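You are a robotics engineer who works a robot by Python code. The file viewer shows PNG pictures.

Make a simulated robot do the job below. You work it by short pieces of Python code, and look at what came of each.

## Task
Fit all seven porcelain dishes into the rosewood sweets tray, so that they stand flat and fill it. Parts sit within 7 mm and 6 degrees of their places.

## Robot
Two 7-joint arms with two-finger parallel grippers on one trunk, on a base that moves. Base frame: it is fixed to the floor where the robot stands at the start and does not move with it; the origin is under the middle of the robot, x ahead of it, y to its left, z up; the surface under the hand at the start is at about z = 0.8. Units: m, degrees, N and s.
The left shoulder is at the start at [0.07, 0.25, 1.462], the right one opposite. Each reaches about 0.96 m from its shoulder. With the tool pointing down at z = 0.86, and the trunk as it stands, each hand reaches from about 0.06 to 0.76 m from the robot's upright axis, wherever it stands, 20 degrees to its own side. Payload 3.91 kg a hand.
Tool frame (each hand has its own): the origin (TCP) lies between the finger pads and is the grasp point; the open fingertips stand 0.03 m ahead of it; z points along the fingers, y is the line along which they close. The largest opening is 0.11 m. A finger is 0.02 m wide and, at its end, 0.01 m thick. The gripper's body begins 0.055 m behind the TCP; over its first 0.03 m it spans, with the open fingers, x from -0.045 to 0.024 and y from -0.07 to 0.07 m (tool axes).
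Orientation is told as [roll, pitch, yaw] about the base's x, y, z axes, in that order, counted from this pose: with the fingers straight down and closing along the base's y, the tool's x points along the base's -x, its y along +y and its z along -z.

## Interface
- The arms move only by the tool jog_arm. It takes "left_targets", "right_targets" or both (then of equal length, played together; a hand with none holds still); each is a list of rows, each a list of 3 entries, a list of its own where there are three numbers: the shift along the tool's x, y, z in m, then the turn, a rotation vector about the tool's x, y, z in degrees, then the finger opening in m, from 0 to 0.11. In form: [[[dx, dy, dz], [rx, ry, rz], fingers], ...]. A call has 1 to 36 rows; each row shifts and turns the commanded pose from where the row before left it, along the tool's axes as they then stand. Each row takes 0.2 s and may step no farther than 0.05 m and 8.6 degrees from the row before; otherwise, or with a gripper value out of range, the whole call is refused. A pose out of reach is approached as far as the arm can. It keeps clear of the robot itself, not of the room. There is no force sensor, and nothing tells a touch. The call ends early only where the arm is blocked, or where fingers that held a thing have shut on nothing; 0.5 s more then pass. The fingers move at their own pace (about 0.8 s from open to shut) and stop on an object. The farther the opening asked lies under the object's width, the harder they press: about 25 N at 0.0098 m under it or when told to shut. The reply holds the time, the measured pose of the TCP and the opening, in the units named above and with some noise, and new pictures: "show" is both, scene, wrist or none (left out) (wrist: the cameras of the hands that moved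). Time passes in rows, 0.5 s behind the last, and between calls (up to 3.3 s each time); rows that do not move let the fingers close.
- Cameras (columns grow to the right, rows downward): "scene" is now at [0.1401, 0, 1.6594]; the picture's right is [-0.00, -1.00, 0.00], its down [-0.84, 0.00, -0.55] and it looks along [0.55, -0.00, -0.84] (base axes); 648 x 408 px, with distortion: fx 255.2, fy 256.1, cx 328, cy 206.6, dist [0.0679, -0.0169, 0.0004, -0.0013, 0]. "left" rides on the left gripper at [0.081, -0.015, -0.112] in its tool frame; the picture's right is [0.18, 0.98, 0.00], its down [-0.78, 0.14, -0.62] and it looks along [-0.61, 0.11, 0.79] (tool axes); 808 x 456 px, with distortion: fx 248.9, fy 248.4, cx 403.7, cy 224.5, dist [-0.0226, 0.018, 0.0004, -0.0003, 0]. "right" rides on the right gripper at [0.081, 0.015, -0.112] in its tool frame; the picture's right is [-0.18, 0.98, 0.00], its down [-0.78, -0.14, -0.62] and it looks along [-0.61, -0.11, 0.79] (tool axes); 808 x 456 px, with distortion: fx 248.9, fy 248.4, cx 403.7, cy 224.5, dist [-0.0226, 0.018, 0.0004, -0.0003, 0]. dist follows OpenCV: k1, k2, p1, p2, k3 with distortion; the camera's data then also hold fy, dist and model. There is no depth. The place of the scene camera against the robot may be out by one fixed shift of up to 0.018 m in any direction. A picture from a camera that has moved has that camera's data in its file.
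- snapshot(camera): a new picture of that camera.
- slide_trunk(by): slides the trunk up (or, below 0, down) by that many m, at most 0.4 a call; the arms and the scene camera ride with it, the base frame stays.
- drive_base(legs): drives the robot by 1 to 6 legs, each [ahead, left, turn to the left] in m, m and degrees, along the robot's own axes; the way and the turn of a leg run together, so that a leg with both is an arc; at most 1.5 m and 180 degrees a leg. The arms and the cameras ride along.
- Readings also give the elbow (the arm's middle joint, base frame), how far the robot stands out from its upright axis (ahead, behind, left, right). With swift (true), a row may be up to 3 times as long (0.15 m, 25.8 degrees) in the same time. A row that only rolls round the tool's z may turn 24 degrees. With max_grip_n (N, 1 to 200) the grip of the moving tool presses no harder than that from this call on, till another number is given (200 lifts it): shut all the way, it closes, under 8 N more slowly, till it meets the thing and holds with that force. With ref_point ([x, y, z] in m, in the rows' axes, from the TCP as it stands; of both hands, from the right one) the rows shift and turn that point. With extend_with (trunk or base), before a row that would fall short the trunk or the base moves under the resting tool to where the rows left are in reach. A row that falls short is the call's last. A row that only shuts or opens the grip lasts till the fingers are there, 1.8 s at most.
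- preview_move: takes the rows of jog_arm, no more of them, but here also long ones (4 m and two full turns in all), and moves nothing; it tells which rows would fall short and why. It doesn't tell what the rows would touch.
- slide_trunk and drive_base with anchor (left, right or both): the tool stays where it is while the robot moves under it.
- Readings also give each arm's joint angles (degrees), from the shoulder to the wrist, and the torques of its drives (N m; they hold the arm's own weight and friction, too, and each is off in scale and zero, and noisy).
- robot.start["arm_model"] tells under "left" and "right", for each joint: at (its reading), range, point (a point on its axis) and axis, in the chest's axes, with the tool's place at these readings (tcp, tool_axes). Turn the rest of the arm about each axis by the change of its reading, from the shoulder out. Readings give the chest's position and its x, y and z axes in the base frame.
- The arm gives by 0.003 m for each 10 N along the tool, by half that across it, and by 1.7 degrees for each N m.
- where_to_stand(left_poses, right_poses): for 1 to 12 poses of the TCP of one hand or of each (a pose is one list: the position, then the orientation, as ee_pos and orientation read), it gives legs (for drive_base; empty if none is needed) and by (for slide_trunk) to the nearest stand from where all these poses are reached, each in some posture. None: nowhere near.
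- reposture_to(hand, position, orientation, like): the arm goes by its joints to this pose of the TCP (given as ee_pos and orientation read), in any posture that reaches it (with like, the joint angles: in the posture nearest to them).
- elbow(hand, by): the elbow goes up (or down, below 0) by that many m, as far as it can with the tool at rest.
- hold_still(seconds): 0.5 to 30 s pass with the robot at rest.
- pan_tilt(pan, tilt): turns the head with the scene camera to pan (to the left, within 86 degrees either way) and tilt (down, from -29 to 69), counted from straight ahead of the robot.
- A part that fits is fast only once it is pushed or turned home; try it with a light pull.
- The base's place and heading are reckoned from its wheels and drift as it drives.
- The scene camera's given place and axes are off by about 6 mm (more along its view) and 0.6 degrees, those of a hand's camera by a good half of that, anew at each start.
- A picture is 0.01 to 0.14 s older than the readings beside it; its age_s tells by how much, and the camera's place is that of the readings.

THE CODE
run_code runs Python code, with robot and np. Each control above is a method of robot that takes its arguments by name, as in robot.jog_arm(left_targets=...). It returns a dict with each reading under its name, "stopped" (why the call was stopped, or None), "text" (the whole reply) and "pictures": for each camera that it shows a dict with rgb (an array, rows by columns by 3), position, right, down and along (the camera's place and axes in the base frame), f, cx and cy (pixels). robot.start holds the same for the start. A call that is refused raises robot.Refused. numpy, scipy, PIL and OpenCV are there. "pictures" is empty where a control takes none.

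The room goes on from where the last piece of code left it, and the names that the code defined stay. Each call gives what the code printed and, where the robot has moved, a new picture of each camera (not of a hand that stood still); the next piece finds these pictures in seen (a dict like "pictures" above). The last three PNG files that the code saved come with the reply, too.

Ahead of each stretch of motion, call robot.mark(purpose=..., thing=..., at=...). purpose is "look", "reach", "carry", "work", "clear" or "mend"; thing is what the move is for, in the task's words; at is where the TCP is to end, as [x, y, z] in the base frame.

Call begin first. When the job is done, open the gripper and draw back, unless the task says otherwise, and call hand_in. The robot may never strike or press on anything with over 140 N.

Request:
begin()

```text
The code runs in /workdir/runs/start0.
clock: 0.0
left_ee_pos: [0.6163, 0.238, 1.106]
left_orientation: [0.0, 0.2, 0.0]
left_grip_width: 0.1099
left_joint angles: [53.3, 38.5, -60.3, 91.8, 62.0, -94.9, 44.6]
left_joint torques: [22.19, 3.02, 6.45, 4.94, -0.32, 0.06, -0.02]
left_elbow: [0.337, 0.4831, 1.2784]
right_ee_pos: [0.6098, -0.3194, 1.0973]
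right_orientation: [0.0, 0.1, 0.0]
right_grip_width: 0.1101
right_joint angles: [31.5, 27.4, -20.1, 91.7, 36.2, -112.0, 20.2]
right_joint torques: [25.47, 4.85, 2.91, 4.16, 0.03, -0.13, -0.11]
right_elbow: [0.274, -0.4313, 1.1689]
trunk travel left (down, up): [-0.897, 0.043]
robot x, y, heading: [0.0002, -0.0002, -0.0]
stands out: [0.671, 0.29, 0.572, 0.508]
chest position: [0.0053, 0.0003, 1.4614]
chest axes: [[1.0, 0.0, -0.004], [0.0, 1.0, 0.0], [0.004, 0.0, 1.0]]
head pan, tilt: [0.0, 56.6]
at 0 s; pictures: scene, right, left
```

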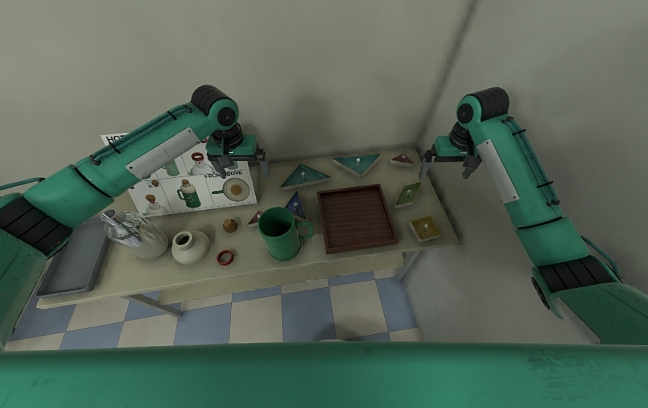

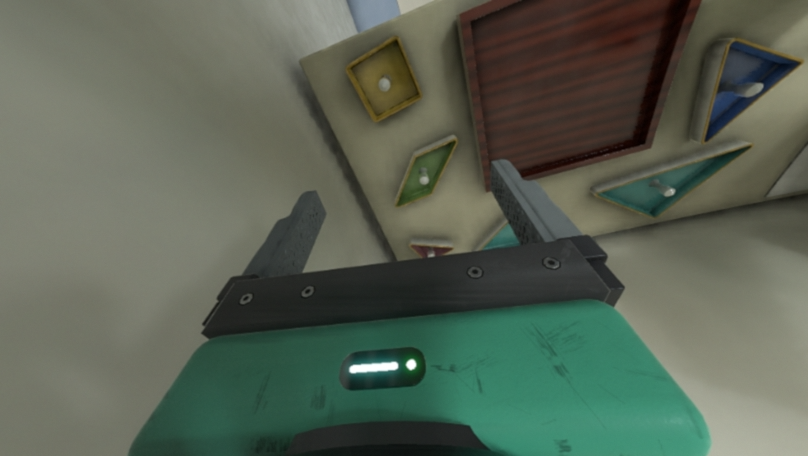

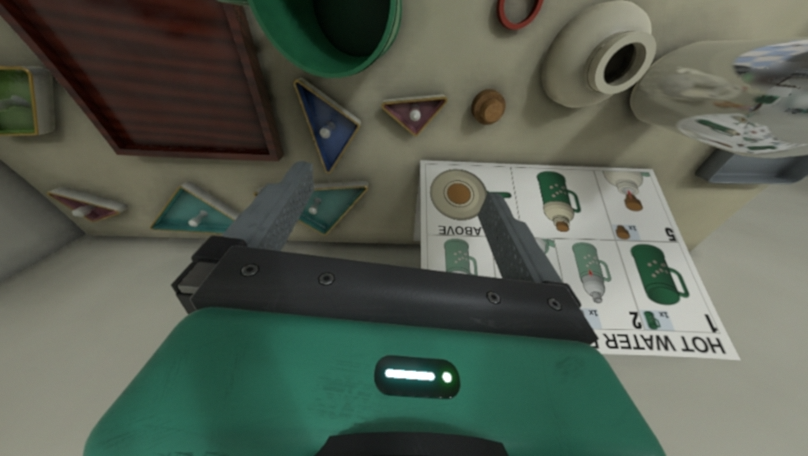

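```python
import cv2, json
from PIL import Image
S=robot.start
print(S.keys())
for k,p in S['pictures'].items():
    print(k,{a:(b if a!='rgb' else b.shape) for a,b in p.items()})
print(S['arm_model'])
def crop(p,box,s,name):
    im=Image.fromarray(p['rgb']).crop(box); im=im.resize((im.width*s,im.height*s),Image.BICUBIC); im.save(name)
crop(S['pictures']['scene'],(230,130,470,280),6,'a.png')
crop(S['pictures']['right'],(300,0,808,280),3,'b.png')
crop(S['pictures']['left'],(0,0,520,260),3,'c.png')
```

```text
dict_keys(['stopped', 'text', 'clock', 'left_ee_pos', 'left_orientation', 'left_grip_width', 'left_joint angles', 'left_joint torques', 'left_elbow', 'right_ee_pos', 'right_orientation', 'right_grip_width', 'right_joint angles', 'right_joint torques', 'right_elbow', 'trunk travel left (down, up)', 'robot x, y, heading', 'stands out', 'chest position', 'chest axes', 'head pan, tilt', 'pictures', 'arm_model'])
scene {'position': array([0.1401, 0.    , 1.6594]), 'right': array([-3.e-04, -1.e+00,  0.e+00]), 'down': array([-8.366e-01,  2.000e-04, -5.478e-01]), 'along': array([ 5.478e-01, -2.000e-04, -8.366e-01]), 'f': 255.2, 'cx': 328.0, 'cy': 206.6, 'fy': 256.1, 'dist': array([ 0.0679, -0.0169,  0.0004, -0.0013,  0.    ]), 'model': 'radial', 'age_s': 0.022, 'rgb': (408, 648, 3)}
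right {'position': array([ 0.5296, -0.303 ,  1.2086]), 'right': array([ 0.1781,  0.984 , -0.0019]), 'down': array([ 0.7769, -0.1394,  0.6141]), 'along': array([ 0.6039, -0.1108, -0.7893]), 'f': 248.9, 'cx': 403.7, 'cy': 224.5, 'fy': 248.4, 'dist': array([-0.0226,  0.018 ,  0.0004, -0.0003,  0.    ]), 'model': 'radial', 'age_s': 0.046, 'rgb': (456, 808, 3)}
left {'position': array([0.535 , 0.2245, 1.2195]), 'right': array([-1.784e-01,  9.840e-01, -7.000e-04]), 'down': array([0.7759, 0.1411, 0.6149]), 'along': array([ 0.6051,  0.1092, -0.7886]), 'f': 248.9, 'cx': 403.7, 'cy': 224.5, 'fy': 248.4, 'dist': array([-0.0226,  0.018 ,  0.0004, -0.0003,  0.    ]), 'model': 'radial', 'age_s': 0.019, 'rgb': (456, 808, 3)}
{'left': {'at': [53.28, 38.49, -60.35, 91.82, 62.03, -94.93, 44.61], 'range': [[-66.0, 170.0], [-23.0, 147.0], [-147.0, 147.0], [2.0, 144.0], [-164.0, 164.0], [-115.0, 115.0], [-172.0, 172.0]], 'point': [[0.0642, 0.1744, 0.0006], [0.0642, 0.25, 0.0006], [0.1397, 0.3247, -0.0553], [0.3305, 0.4854, -0.1841], [0.4274, 0.4145, -0.1826], [0.6058, 0.2385, -0.1598], [0.6061, 0.2385, -0.2148]], 'axis': [[0.0, -1.0, 0.0], [0.5948, 0.0, 0.8039], [-0.6292, -0.6224, 0.4655], [-0.2693, -0.3872, -0.8818], [-0.7087, 0.6996, -0.0908], [-0.7022, -0.712, -0.0047], [-0.0068, 0.0, 1.0]], 'slides': [False, False, False, False, False, False, False], 'tcp': [0.607, 0.2385, -0.3498], 'tool_axes': [[-1.0, 0.0, -0.0068], [0.0, 1.0, 0.0], [0.0068, 0.0, -1.0]]}, 'right': {'at': [31.46, 27.36, -20.13, 91.73, 36.17, -112.05, 20.18], 'range': [[-66.0, 170.0], [-23.0, 147.0], [-147.0, 147.0], [2.0, 144.0], [-164.0, 164.0], [-115.0, 115.0], [-172.0, 172.0]], 'point': [[0.0642, -0.1744, 0.0006], [0.0642, -0.25, 0.0006], [0.1202, -0.3052, -0.0901], [0.2685, -0.4277, -0.2945], [0.3811, -0.3989, -0.2643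], [0.5993, -0.3186, -0.1684], [0.5997, -0.3186, -0.2234]], 'axis': [[0.0, -1.0, 0.0], [-0.8509, 0.0, -0.5253], [0.4665, -0.4595, -0.7558], [0.0662, -0.8339, 0.5479], [0.8676, 0.3193, 0.3813], [0.3443, -0.9389, 0.0029], [0.007, -0.0006, -1.0]], 'slides': [False, False, False, False, False, False, False], 'tcp': [0.6007, -0.3187, -0.3584], 'tool_axes': [[-1.0, 0.0006, -0.007], [0.0006, 1.0, -0.0006], [0.007, -0.0006, -1.0]]}}
at 0 s; pictures: a.png, b.png, c.png
```

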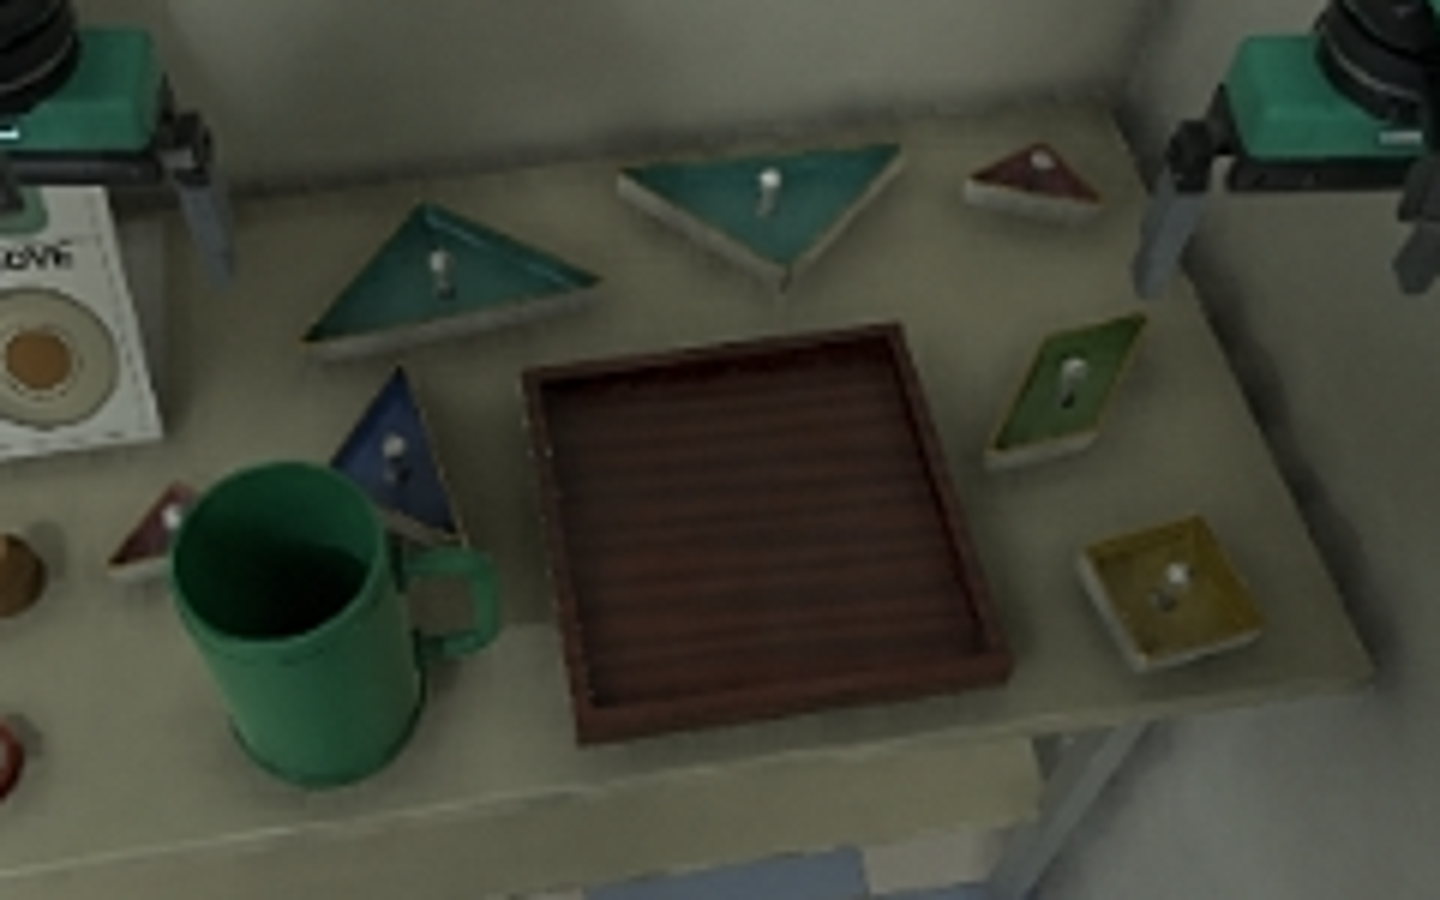

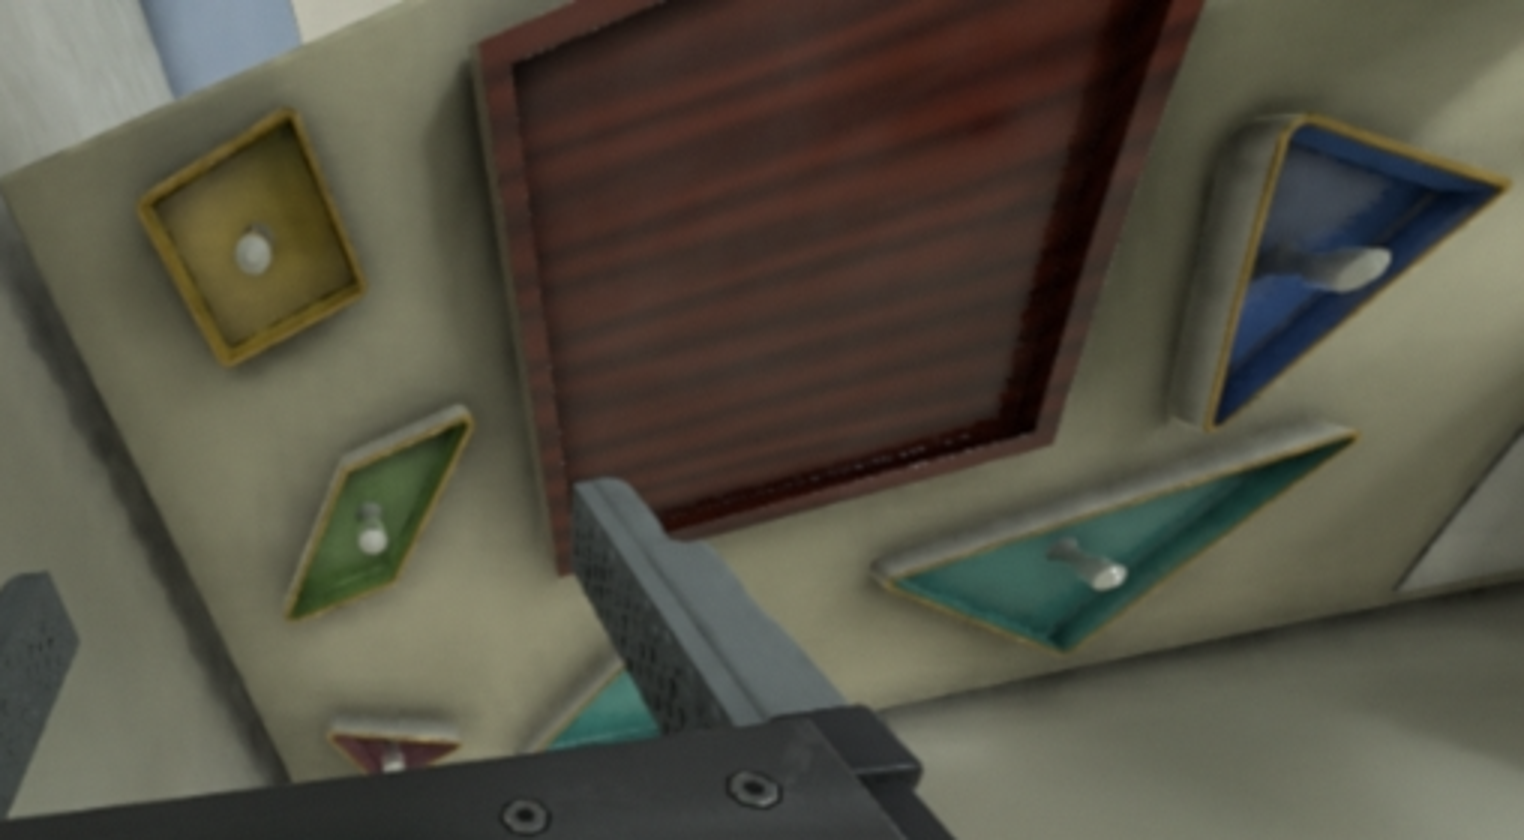

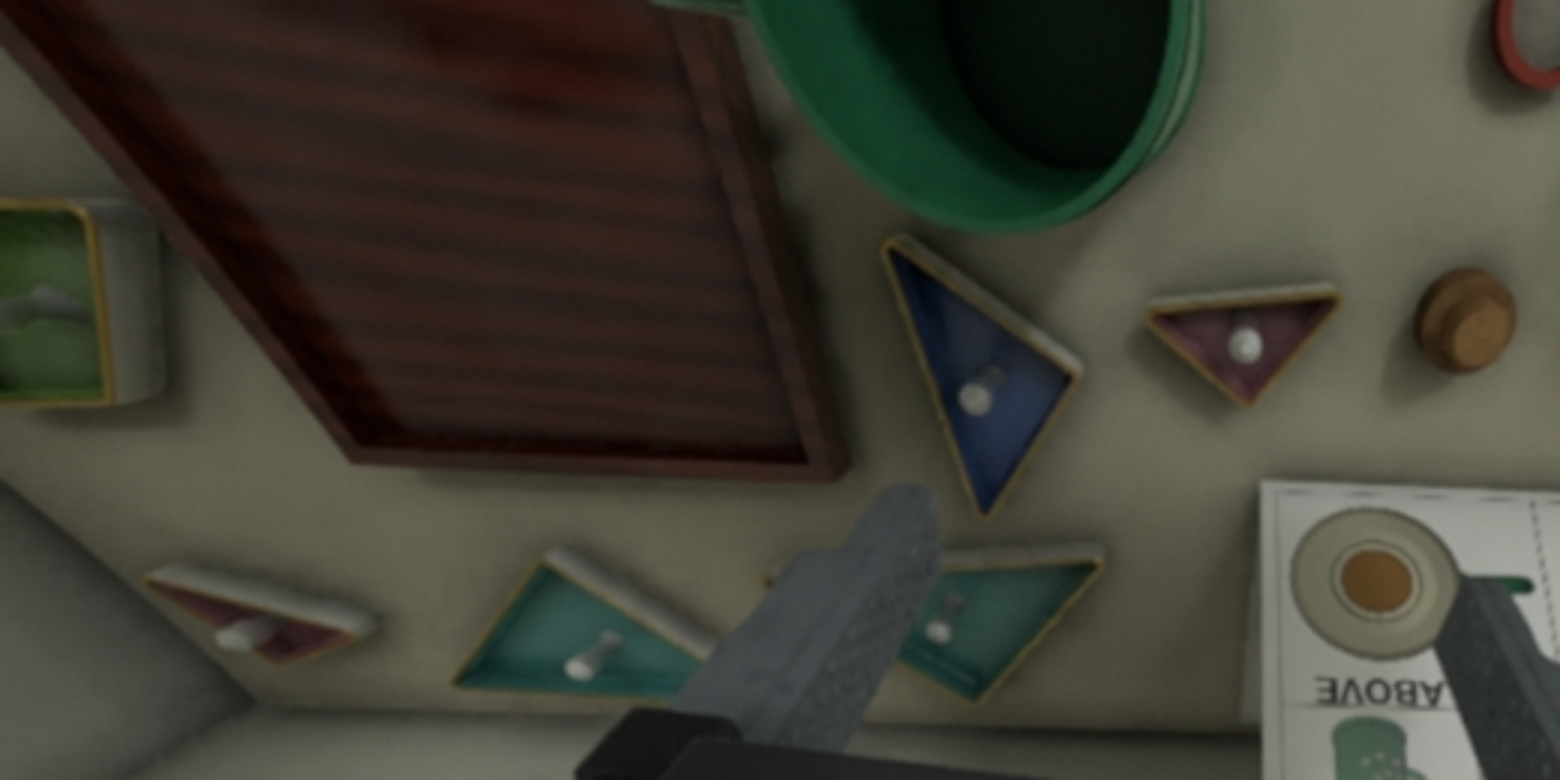

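```python
from scipy.optimize import least_squares
from scipy.spatial.transform import Rotation as Rot
def Km(p): return np.array([[p['f'],0,p['cx']],[0,p['fy'],p['cy']],[0,0,1.]])
def Rm(p):
    M=np.array([p['right'],p['down'],p['along']],float)
    u,s,v=np.linalg.svd(M); return u@v
def ray(p,uv):
    n=cv2.undistortPointsIter(np.array(uv,float).reshape(-1,1,2),Km(p),np.array(p['dist']),None,None,(3,100,1e-10)).reshape(-1,2)
    d=np.c_[n,np.ones(len(n))]@Rm(p)
    return d/np.linalg.norm(d,axis=1)[:,None]
def onz(p,uv,z):
    d=ray(p,uv); o=np.array(p['position']); t=(z-o[2])/d[:,2]
    return o+d*t[:,None]
def proj(p,X):
    X=np.array(X,float).reshape(-1,3)
    c=(X-p['position'])@Rm(p).T
    x=c[:,0]/c[:,2]; y=c[:,1]/c[:,2]; k1,k2,p1,p2,k3=p['dist']; r2=x*x+y*y
    f=1+k1*r2+k2*r2*r2+k3*r2**3
    xd=x*f+2*p1*x*y+p2*(r2+2*x*x); yd=y*f+p1*(r2+2*y*y)+2*p2*x*y
    return np.c_[p['f']*xd+p['cx'],p['fy']*yd+p['cy']]
def tri(obs):
    A=np.zeros((3,3));b=np.zeros(3)
    for p,uv in obs:
        d=ray(p,uv)[0];M=np.eye(3)-np.outer(d,d);A+=M;b+=M@p['position']
    X=np.linalg.solve(A,b)
    return X,[np.round(proj(p,X)[0]-uv,1) for p,uv in obs]
P0=S['pictures']
sc=lambda x,y:(P0['scene'],np.array([230+(x+.5)/6-.5,130+(y+.5)/6-.5]))
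rc=lambda x,y:(P0['right'],np.array([300+(x+.5)/3-.5,(y+.5)/3-.5]))
lc=lambda x,y:(P0['left'],np.array([(x+.5)/3-.5,(y+.5)/3-.5]))
pts={'sq knob':[sc(1177,573),rc(253,254)],
'par knob':[sc(1073,368),rc(372,541)],
'blue knob':[sc(394,444),rc(1365,268),lc(974,399)],
'L1 knob':[sc(440,260),rc(1108,577),lc(938,631)],
'L2 knob':[sc(769,179),lc(578,669)],
's1 knob':[sc(173,516),lc(1246,346)],
's2 knob':[sc(1042,158),lc(232,638)],
'tray FL':[sc(524,372),rc(1054,443),lc(836,481)],
'tray FR':[sc(900,322),rc(560,577),lc(353,461)],
'tray NR':[sc(1013,655),rc(478,45)],
'blue a':[sc(400,366),rc(1211,430),lc(985,518)],
'blue b':[sc(465,541),rc(1297,119),lc(886,245)],
'L1 a':[sc(303,343),rc(1358,435),lc(1103,562)],
'L1 b':[sc(424,200),rc(1063,654),lc(978,703)],
'L1 c':[sc(603,280),rc(875,578)],
'sq a':[sc(1081,550),rc(366,293)],
'sq b':[sc(1200,514),rc(228,366)],
'sq c':[sc(1263,625),rc(140,208)],
'sq d':[sc(1145,657),rc(292,108)],
}
for k,v in pts.items():
    X,r=tri(v);print(k,np.round(X,4),r)
```

```text
sq knob [ 0.5712 -0.3348  0.8865] [array([-0.2, -0.1]), array([-0.6, -0.4])]
par knob [ 0.7063 -0.3024  0.8896] [array([0.9, 1.6]), array([2.7, 3.9])]
blue knob [0.6766 0.1263 0.8453] [array([-0.4,  2.3]), array([1.2, 3.7]), array([-2.1,  2.3])]
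L1 knob [0.827  0.1037 0.8434] [array([-0. ,  2.8]), array([1.1, 3.4]), array([-0.8,  2.8])]
L2 knob [ 0.9034 -0.1279  0.8448] [array([-0.1,  2.3]), array([-1.1,  4.8])]
s1 knob [0.621  0.2534 0.8641] [array([-0.5,  0.3]), array([-1.4,  0.6])]
s2 knob [ 0.9174 -0.3237  0.8457] [array([-0.2,  3. ]), array([-2.2,  6.7])]
tray FL [0.7401 0.0471 0.8346] [array([-0.8,  2.4]), array([0. , 3.2]), array([-2.5,  2.5])]
tray FR [ 0.7754 -0.2039  0.8379] [array([-1.3,  3.1]), array([-0.7,  3.5]), array([-4.2,  3.5])]
tray NR [ 0.5265 -0.242   0.8672] [array([0.5, 0.4]), array([1.6, 1.5])]
blue a [0.7514 0.1284 0.8274] [array([-0.1,  2.2]), array([1.2, 2.9]), array([-1.1,  2.2])]
blue b [0.6169 0.0817 0.8292] [array([-1. ,  1.8]), array([-0.8,  4.2]), array([-3.3,  1.3])]
L1 a [0.7691 0.1966 0.8275] [array([-0.5,  2.5]), array([1. , 3.3]), array([-1.9,  2.4])]
L1 b [0.8992 0.122  0.8249] [array([-0.3,  2.7]), array([0.3, 2.9]), array([-1. ,  2.6])]
L1 c [ 0.8222 -0.0102  0.8281] [array([0.3, 2.7]), array([1.8, 6.1])]
sq a [ 0.5977 -0.2924  0.8645] [array([0.2, 0.1]), array([0.5, 0.4])]
sq b [ 0.6081 -0.3539  0.8911] [array([-0.3, -0.2]), array([-0.9, -0.6])]
sq c [ 0.5482 -0.3793  0.8703] [array([-1.4, -0.5]), array([-4. , -1.5])]
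sq d [ 0.5293 -0.3131  0.866 ] [array([-0.6, -0.4]), array([-1.9, -1.2])]
at 0 s; pictures: none, as the robot has not moved
```

```python
def snap(cam,n=4):
    rs=[robot.snapshot(camera=cam) for i in range(n)]
    ps=[r['pictures'][cam] for r in rs]
    p=dict(ps[0])
    p['rgbf']=np.mean([q['rgb'].astype(np.float32) for q in ps],0)
    p['rgb']=np.clip(p['rgbf']+.5,0,255).astype(np.uint8)
    for k in ['position','right','down','along']:
        p[k]=np.mean([q[k] for q in ps],0)
    p['all']=[{k:q[k] for k in ['position','right','down','along']} for q in ps]
    p['cam']=cam
    p['rs']=[{k:v for k,v in r.items() if k!='pictures'} for r in rs]
    return p
A0={c:snap(c,6) for c in ['scene','left','right']}
print(A0['right']['rs'][0]); 
for c in A0:
    print(c,np.array([q['position'] for q in A0[c]['all']]),np.array([q['along'] for q in A0[c]['all']]))
def crop(p,box,s,name,g=1.0):
    a=p['rgb'][box[1]:box[3],box[0]:box[2]].astype(np.float32)/255
    a=cv2.resize(a,None,fx=s,fy=s,interpolation=cv2.INTER_CUBIC)
    Image.fromarray((np.clip(a,0,1)**g*255).astype(np.uint8)).save(name)
crop(A0['scene'],(0,0,648,408),2,'a.png',.7)
crop(A0['right'],(330,20,490,270),5,'b.png',.7)
crop(A0['right'],(570,20,808,240),6,'c.png',.7)
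```

```text
{'stopped': None, 'text': 'taken', 'taken': ''}
scene [[0.1401 0.     1.6594]
 [0.1401 0.     1.6594]
 [0.1401 0.     1.6594]
 [0.1401 0.     1.6594]
 [0.1401 0.     1.6594]
 [0.1401 0.     1.6594]] [[ 5.478e-01 -2.000e-04 -8.366e-01]
 [ 5.478e-01 -2.000e-04 -8.366e-01]
 [ 5.478e-01 -2.000e-04 -8.366e-01]
 [ 5.478e-01 -2.000e-04 -8.366e-01]
 [ 5.478e-01 -2.000e-04 -8.366e-01]
 [ 5.478e-01 -2.000e-04 -8.366e-01]]
left [[0.535  0.2245 1.2195]
 [0.535  0.2245 1.2195]
 [0.535  0.2245 1.2195]
 [0.535  0.2245 1.2195]
 [0.535  0.2245 1.2195]
 [0.535  0.2245 1.2195]] [[ 0.6051  0.1092 -0.7886]
 [ 0.6051  0.1092 -0.7886]
 [ 0.6051  0.1092 -0.7886]
 [ 0.6051  0.1092 -0.7886]
 [ 0.6051  0.1092 -0.7886]
 [ 0.6051  0.1092 -0.7886]]
right [[ 0.5296 -0.303   1.2086]
 [ 0.5296 -0.303   1.2086]
 [ 0.5296 -0.303   1.2086]
 [ 0.5296 -0.303   1.2086]
 [ 0.5296 -0.303   1.2086]
 [ 0.5296 -0.303   1.2086]] [[ 0.6039 -0.1108 -0.7893]
 [ 0.6039 -0.1108 -0.7893]
 [ 0.6039 -0.1108 -0.7893]
 [ 0.6039 -0.1108 -0.7893]
 [ 0.6039 -0.1108 -0.7893]
 [ 0.6039 -0.1108 -0.7893]]
at 0 s; pictures: a.png, b.png, c.png
```

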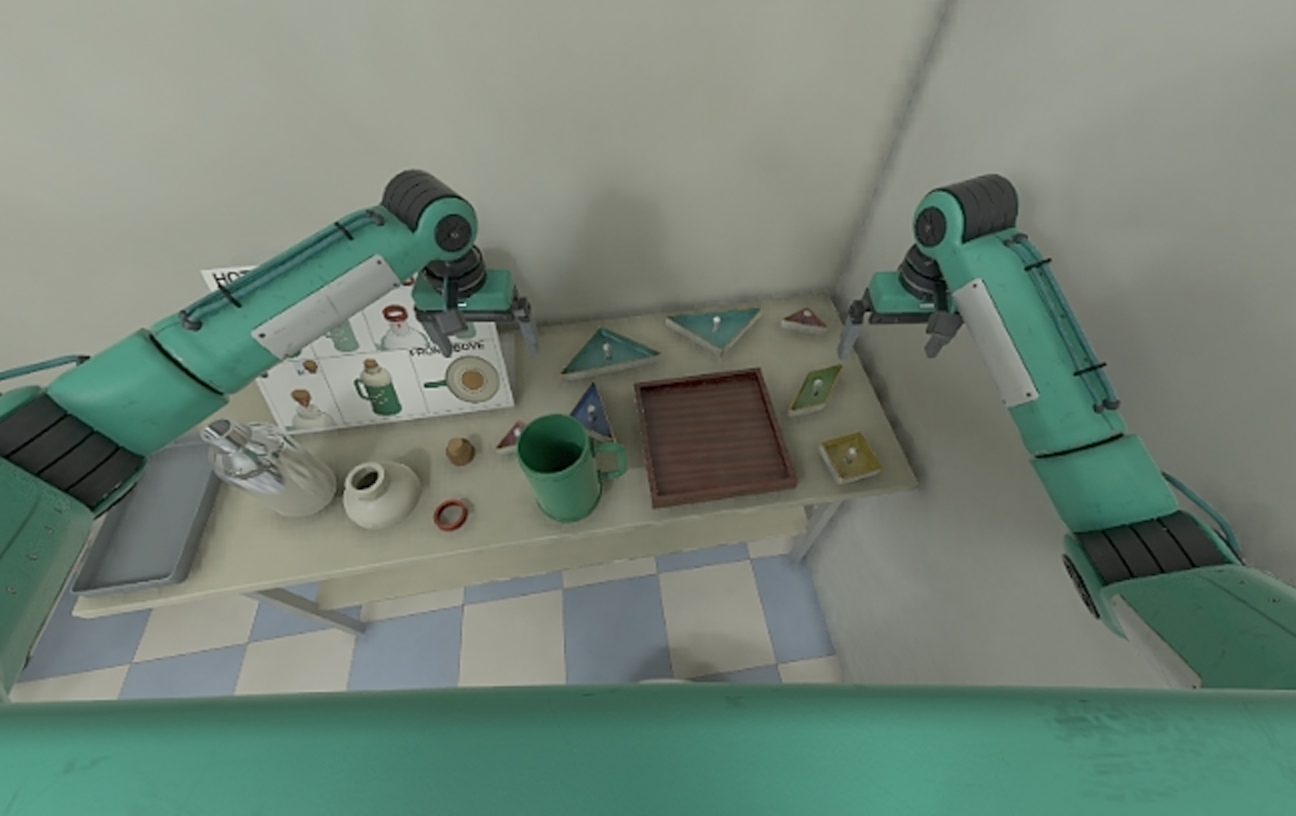

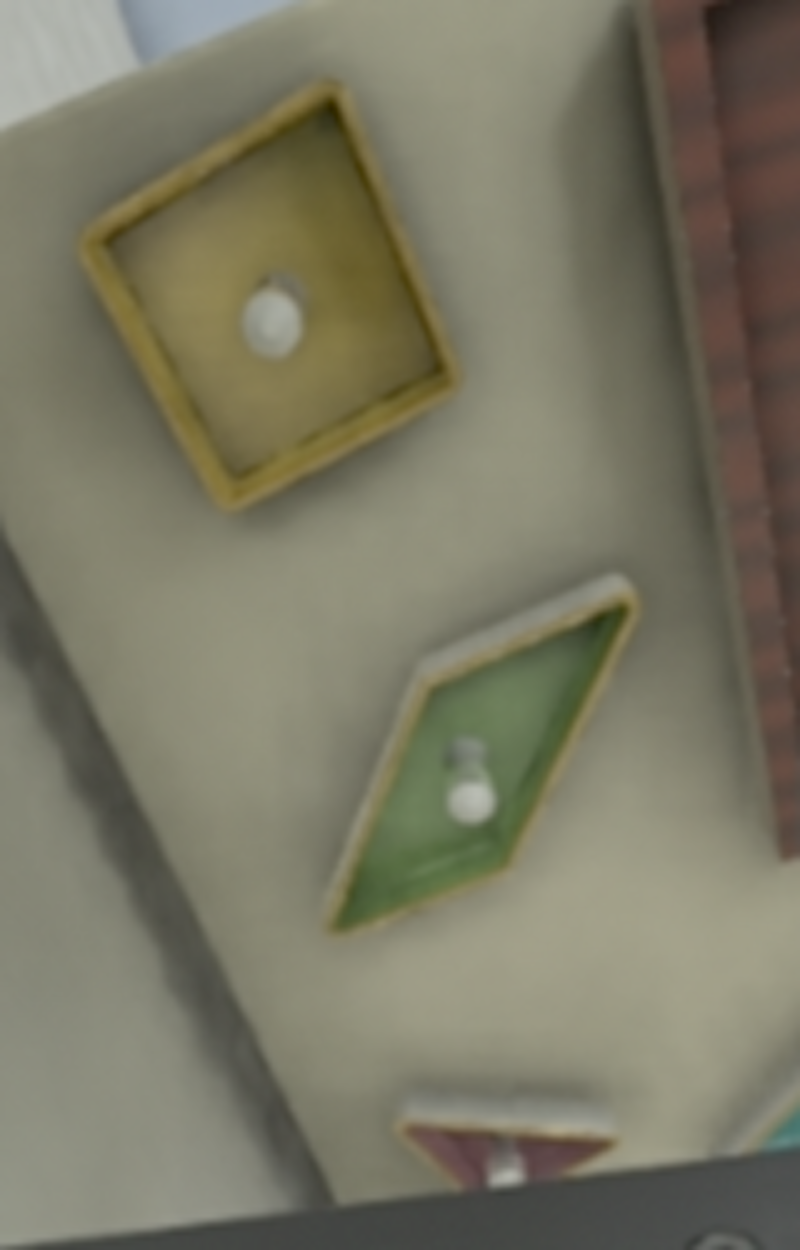

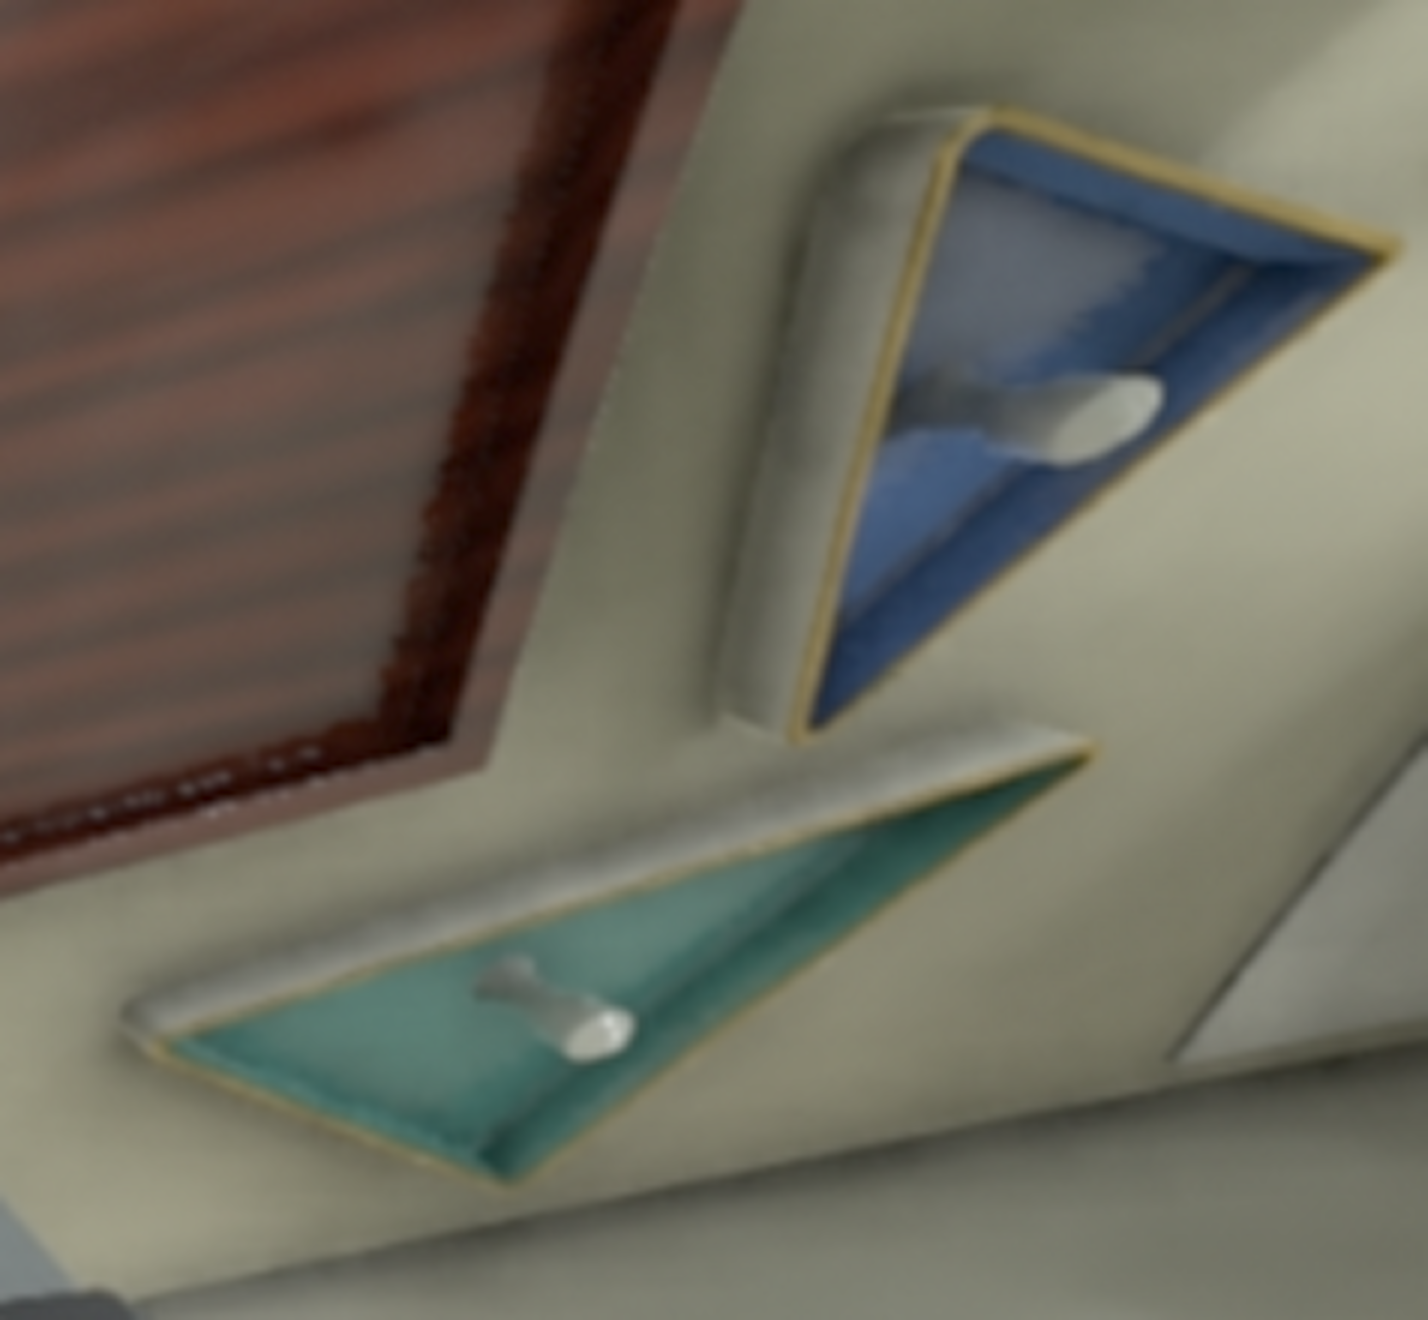

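```python
def adj(p,d):
    q=dict(p); R=Rm(p)@Rot.from_rotvec(d[3:6]).as_matrix().T
    q['position']=p['position']+d[:3]; q['right'],q['down'],q['along']=R; return q
pts.update({
'blue c':[sc(329,468),rc(1511,183),lc(1082,373)],
'par a':[sc(985,456),rc(473,419)],
'par b':[sc(1047,334),rc(397,584)],
'par c':[sc(1148,312),rc(286,621)],
'par d':[sc(1097,431),rc(342,471)],
'L2 a':[sc(618,173)],
'L2 b':[sc(903,143),lc(453,684)],
'L2 c':[sc(786,268),lc(545,561)],
's2 a':[sc(965,179),rc(461,745),lc(362,636)],
's2 b':[sc(1040,140),lc(278,664)],
's2 c':[sc(1104,202),rc(330,735),lc(143,581)],
's1 a':[sc(106,568),lc(1339,296)],
's1 b':[sc(177,481),lc(1247,407)],
's1 c':[lc(1146,315)],
'tray NL':[sc(579,715)],
'tray iFL':[sc(539,382),rc(1036,431),lc(807,463)],
'tray iFR':[sc(890,336),lc(359,446)],
'tray iNR':[sc(991,646),rc(514,66)],
'tray iNL':[sc(594,704)],
})
names=list(pts)
def camname(p): return [k for k in P0 if P0[k] is p][0]
cams=['scene','left','right']
def zi(n): return 0 if 'knob' in n else (1 if 'tray' in n else 2)
def res(x):
    C={c:adj(P0[c],x[6*i:6*i+6]) for i,c in enumerate(cams)}
    z=x[18:21]; r=[]
    for j,n in enumerate(names):
        X=np.r_[x[21+2*j:23+2*j],z[zi(n)]]
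        for p,uv in pts[n]: r+=list((proj(C[camname(p)],X)[0]-uv)/0.5)
    r+=list(x[0:3]/.009)+list(x[3:6]/np.radians(.4))
    for i in (1,2): r+=list(x[6*i:6*i+3]/.0025)+list(x[6*i+3:6*i+6]/np.radians(.25))
    return np.array(r)
x0=np.r_[np.zeros(18),.85,.83,.825,np.concatenate([onz(*pts[n][0],.83)[0,:2] for n in names])]
sol=least_squares(res,x0,loss='soft_l1',x_scale=0.01);x=sol.x
np.set_printoptions(precision=4,suppress=True,linewidth=160)
print(x[:18].reshape(3,6),x[18:21],np.sqrt(np.mean(sol.fun**2)))
W={n:x[21+2*j:23+2*j] for j,n in enumerate(names)}
for n in sorted(W):print(n,W[n])
C0={c:adj(A0[c],x[6*i:6*i+6]) for i,c in enumerate(cams)}
for g,ks in [('L1','abc'),('L2','abc'),('blue','abc'),('s1','abc'),('s2','abc'),('sq','abcd'),('par','abcd'),('tray',['FL','FR','NR','NL']),('tray',['iFL','iFR','iNR','iNL'])]:
    V=np.array([W[g+' '+k] for k in ks]);E=np.roll(V,-1,0)-V
    print(g,V.mean(0),np.linalg.norm(E,axis=1),np.degrees(np.arctan2(E[:,1],E[:,0])))
```

```text
[[ 0.0011  0.0042 -0.0181  0.0102  0.004  -0.0086]
 [ 0.0005  0.0004  0.0005  0.0069 -0.0044  0.0046]
 [-0.0006 -0.0007  0.0001  0.0006 -0.008   0.0002]] [0.8384 0.8285 0.8213] 0.8619708545675465
L1 a [0.7707 0.2027]
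L1 b [0.8999 0.1259]
L1 c [ 0.8182 -0.0096]
L1 knob [0.828  0.1074]
L2 a [ 0.9223 -0.0145]
L2 b [ 0.9452 -0.2248]
L2 c [ 0.8301 -0.1298]
L2 knob [ 0.8994 -0.1223]
blue a [0.7531 0.1329]
blue b [0.6171 0.0882]
blue c [0.6616 0.1803]
blue knob [0.6774 0.1316]
par a [ 0.6775 -0.245 ]
par b [ 0.7707 -0.2956]
par c [ 0.7856 -0.3669]
par d [ 0.6937 -0.3169]
par knob [ 0.73  -0.306]
s1 a [0.6015 0.3025]
s1 b [0.6627 0.2695]
s1 c [0.6272 0.2109]
s1 knob [0.6282 0.2612]
s2 a [ 0.9121 -0.2638]
s2 b [ 0.9456 -0.3244]
s2 c [ 0.8866 -0.3573]
s2 knob [ 0.9104 -0.3146]
sq a [ 0.6081 -0.292 ]
sq b [ 0.6291 -0.3647]
sq c [ 0.556  -0.3863]
sq d [ 0.5333 -0.313 ]
sq knob [ 0.5804 -0.3391]
tray FL [0.7415 0.0523]
tray FR [ 0.7777 -0.2   ]
tray NL [0.4975 0.0158]
tray NR [ 0.5271 -0.2371]
tray iFL [0.7326 0.0399]
tray iFR [ 0.7668 -0.1919]
tray iNL [0.5041 0.0071]
tray iNR [ 0.5359 -0.2236]
L1 [0.8296 0.1063] [0.1503 0.1581 0.2175] [ -30.7284 -121.0802  102.6312]
L2 [ 0.8992 -0.123 ] [0.2116 0.1493 0.1476] [-83.7767 140.446   51.374 ]
blue [0.6773 0.1338] [0.1432 0.1023 0.103 ] [-161.7787   64.2038  -27.3571]
s1 [0.6304 0.261 ] [0.0695 0.0685 0.0951] [ -28.3009 -121.2079  105.7095]
s2 [ 0.9148 -0.3152] [0.0693 0.0676 0.097 ] [ -61.0466 -150.8719   74.7642]
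sq [ 0.5816 -0.339 ] [0.0757 0.0763 0.0768 0.0777] [ -73.8895 -163.5199  107.1816   15.6708]
par [ 0.7319 -0.3061] [0.106  0.0728 0.1046 0.0737] [-28.5085 -78.1455 151.4919 102.6938]
tray [ 0.6359 -0.0923] [0.2549 0.2533 0.2546 0.2467] [ -81.8301 -171.5695   96.6782    8.5197]
tray [ 0.6349 -0.0921] [0.2343 0.2331 0.2329 0.2309] [ -81.6058 -172.2007   97.8559    8.152 ]
at 0 s; pictures: none, as the robot has not moved
```

```python
s2x=lambda x,y:[(x+.5)/2-.5,(y+.5)/2-.5]
Cs=C0['scene']
print('table NR,FR,front pts',onz(Cs,[s2x(918,485),s2x(831,292),s2x(600,533),s2x(150,606),s2x(540,323)],.8))
print('floor/wall',onz(Cs,[s2x(806,565),s2x(840,680)],0))
print('table corner by right',onz(C0['right'],[[300,59],[396,259],[600,236],[808,194]],.8))
print('base?',onz(Cs,[s2x(665,680)],.3),onz(Cs,[s2x(665,680)],.15))
print('card',onz(Cs,[s2x(514,406),s2x(283,434)],.8),onz(C0['left'],[[420,160],[653,168]],.8))
print('card top',tri([(Cs,np.array(s2x(202,270))),(C0['left'],np.array([740,359]))]))
print('cork',tri([(Cs,np.array(s2x(457,446))),(C0['left'],np.array([492,110]))]))
f=lambda x,y:sc(x,y)[1]
print('mug base',onz(Cs,[f(232,725),f(330,787),f(423,690)],.8))
for z in (.96,.98,1.0,1.02,1.04):
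    a=onz(Cs,[f(170,570),f(280,461),f(388,540),f(290,645),f(200,495),f(360,490)],z)[:,:2]
    b=onz(C0['left'],[lc(750,20)[1],lc(850,160)[1],lc(1010,233)[1],lc(1130,170)[1],lc(1185,30)[1]],z)[:,:2]
    for q in (a,b):
        s=np.linalg.lstsq(np.c_[2*q,np.ones(len(q))],(q**2).sum(1),rcond=None)[0];print(z,s[:2],np.sqrt(s[2]+s[:2]@s[:2]))
for z in (.88,.92,.96,1.0): print('handle',onz(Cs,[f(498,570),f(497,630)],z))
print('apron',onz(Cs,[s2x(600,565)],.68), 'leg',onz(Cs,[s2x(797,560),s2x(360,632)],0))
```

```text
table NR,FR,front pts [[ 0.5307 -0.453   0.8   ]
 [ 1.0116 -0.3941  0.8   ]
 [ 0.4477  0.1061  0.8   ]
 [ 0.3505  0.7841  0.8   ]
 [ 0.9297  0.2633  0.8   ]]
floor/wall [[ 0.6279 -0.4593  0.    ]
 [ 0.3102 -0.497   0.    ]]
table corner by right [[ 0.5349 -0.4498  0.8   ]
 [ 0.9457 -0.3974  0.8   ]
 [ 0.9549  0.0562  0.8   ]
 [ 0.9078  0.3781  0.8   ]]
base? [[ 0.28   -0.0035  0.3   ]] [[ 0.2956 -0.0044  0.15  ]]
card [[0.7098 0.2896 0.8   ]
 [0.6532 0.7076 0.8   ]] [[0.7109 0.2895 0.8   ]
 [0.6481 0.7147 0.8   ]]
card top (array([0.79 , 0.714, 1.071]), [array([ 0. , -0.1]), array([ 0.1, -0.3])])
cork (array([0.6022, 0.3692, 0.8332]), [array([-0.4,  0. ]), array([-1. , -0.1])])
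mug base [[0.5071 0.2201 0.8   ]
 [0.468  0.1593 0.8   ]
 [0.5273 0.1092 0.8   ]]
0.96 [0.5322 0.1673] 0.054660421259557355
0.96 [0.5231 0.1594] 0.05774802358908719
0.98 [0.5207 0.1625] 0.053055754485185035
0.98 [0.524  0.1645] 0.0533065133849375
1.0 [0.5092 0.1577] 0.05145108771081056
1.0 [0.525  0.1695] 0.04886500318078623
1.02 [0.4977 0.1529] 0.04984642093643372
1.02 [0.5259 0.1745] 0.04442349297663792
1.04 [0.4863 0.1481] 0.048241754162059454
1.04 [0.5269 0.1796] 0.03998198277248521
handle [[0.5635 0.0606 0.88  ]
 [0.5259 0.0602 0.88  ]]
handle [[0.5414 0.0576 0.92  ]
 [0.5056 0.0572 0.92  ]]
handle [[0.5192 0.0546 0.96  ]
 [0.4854 0.0543 0.96  ]]
handle [[0.497  0.0517 1.    ]
 [0.4652 0.0513 1.    ]]
apron [[0.4299 0.1172 0.68  ]] leg [[ 0.6438 -0.4336  0.    ]
 [ 0.4559  0.8913  0.    ]]
at 0 s; pictures: none, as the robot has not moved
```

```python
R0=np.diag([-1.,1,-1])
def mount(h):
    s=1 if h=='left' else -1
    az=np.radians(10.28)*s; t=np.radians(38)
    right=np.array([np.sin(az),np.cos(az),0]); hor=np.array([-np.cos(az),np.sin(az),0])
    along=hor*np.sin(t)+np.array([0,0,np.cos(t)]); down=np.cross(along,right)
    return np.array([0.0808,-0.0147*s,-0.112]),np.array([right,down,along])
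def tool_of(p,h):
    t,M=mount(h); R=Rm(p).T@M   # tool axes as columns in base
    return np.array(p['position'])-R@t,R
def rpy(R): return Rot.from_matrix(R@R0.T).as_euler('xyz',degrees=True)
def Rof(o): return Rot.from_euler('xyz',o,degrees=True).as_matrix()@R0
for h in ('left','right'):
    t,R=tool_of(A0[h],h);print(h,t,rpy(R),S[h+'_ee_pos'],mount(h)[1])
    print(np.array(S['chest position'])+np.array(S['chest axes']).T@np.array(S['arm_model'][h]['tcp']))
def draw(p,box,s,name,lines=(),dots=(),g=.7):
    a=p['rgb'][box[1]:box[3],box[0]:box[2]].astype(np.float32)/255
    a=np.ascontiguousarray((np.clip(cv2.resize(a,None,fx=s,fy=s,interpolation=cv2.INTER_CUBIC),0,1)**g*255).astype(np.uint8))
    T=lambda uv:np.round(((np.array(uv)-box[:2]+.5)*s-.5)*16).astype(np.int32)
    for L,col in lines:
        L=np.array(L);Q=np.concatenate([np.linspace(L[i],L[(i+1)%len(L)],12) for i in range(len(L))])
        cv2.polylines(a,[T(np.clip(proj(p,Q),-3000,3000))],True,col,1,cv2.LINE_AA,4)
    for D,col in dots:
        for q in T(np.array(D).reshape(-1,2)): cv2.circle(a,(int(q[0]),int(q[1])),24,col,-1,cv2.LINE_AA,4)
    Image.fromarray(a).save(name)
t,R=tool_of(A0['left'],'left')
bx=lambda z:np.array([[.024,.07,z],[.024,-.07,z],[-.045,-.07,z],[-.045,.07,z]])@R.T+t
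draw(Cs,(180,80,290,190),9,'a.png',[(bx(-.055),(255,0,0)),(bx(-.085),(255,255,0)),(bx(-.125),(0,0,255))],[(proj(Cs,[A0['left']['position'],t,t+R@[0,.055,.03],t+R@[0,-.055,.03]]),(255,0,255))])
t,R=tool_of(A0['right'],'right')
draw(Cs,(410,80,520,190),9,'b.png',[(bx(-.055),(255,0,0)),(bx(-.085),(255,255,0)),(bx(-.125),(0,0,255))],[(proj(Cs,[A0['right']['position'],t,t+R@[0,.055,.03],t+R@[0,-.055,.03]]),(255,0,255))])
fin=lambda y:np.array([[.01,y,.03],[-.01,y,.03],[-.01,y,-.05],[.01,y,-.05]])@R.T+t
draw(A0['right'],(100,130,740,456),2,'c.png',[(bx(-.055),(255,0,0)),(bx(-.085),(255,255,0)),(fin(.055),(255,0,255)),(fin(-.055),(255,0,255))])
print(robot.where_to_stand(right_poses=[[.915,-.315,.853,0,0,10],[.9,-.123,.853,0,0,8],[.83,.106,.853,0,0,0],[.58,-.339,.853,0,0,0],[.554,-.132,.86,0,0,-40],[.549,-.028,.86,0,0,100],[.677,.133,.853,0,0,65]]))
print(robot.where_to_stand(left_poses=[[.63,.261,.853,0,0,-45],[.597,-.097,.86,0,0,-52]]))
```

```text
left [0.6157 0.2391 1.1074] [-0.0481  0.0484 -0.0031] [0.6163, 0.238, 1.106] [[ 0.1785  0.9839  0.    ]
 [-0.7754  0.1406 -0.6157]
 [-0.6058  0.1099  0.788 ]]
[0.6109 0.2388 1.1092]
right [ 0.6101 -0.3178  1.0964] [-0.0858  0.1363  0.0217] [0.6098, -0.3194, 1.0973] [[-0.1785  0.9839  0.    ]
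 [-0.7754 -0.1406 -0.6157]
 [-0.6058 -0.1099  0.788 ]]
[ 0.6046 -0.3184  1.1006]
{'stopped': None, 'text': 'legs: [[0.225, 0.0, 0.0], [0.0, 0.0, 15.0]]\nby: -0.2', 'legs': [[0.225, 0.0, 0.0], [0.0, 0.0, 15.0]], 'by': -0.2, 'pictures': {}}
{'stopped': None, 'text': 'legs: [[0.075, -0.075, 0.0]]\nby: -0.1', 'legs': [[0.075, -0.075, 0.0]], 'by': -0.1, 'pictures': {}}
at 0 s; pictures: scene, a.png, b.png, c.png
```

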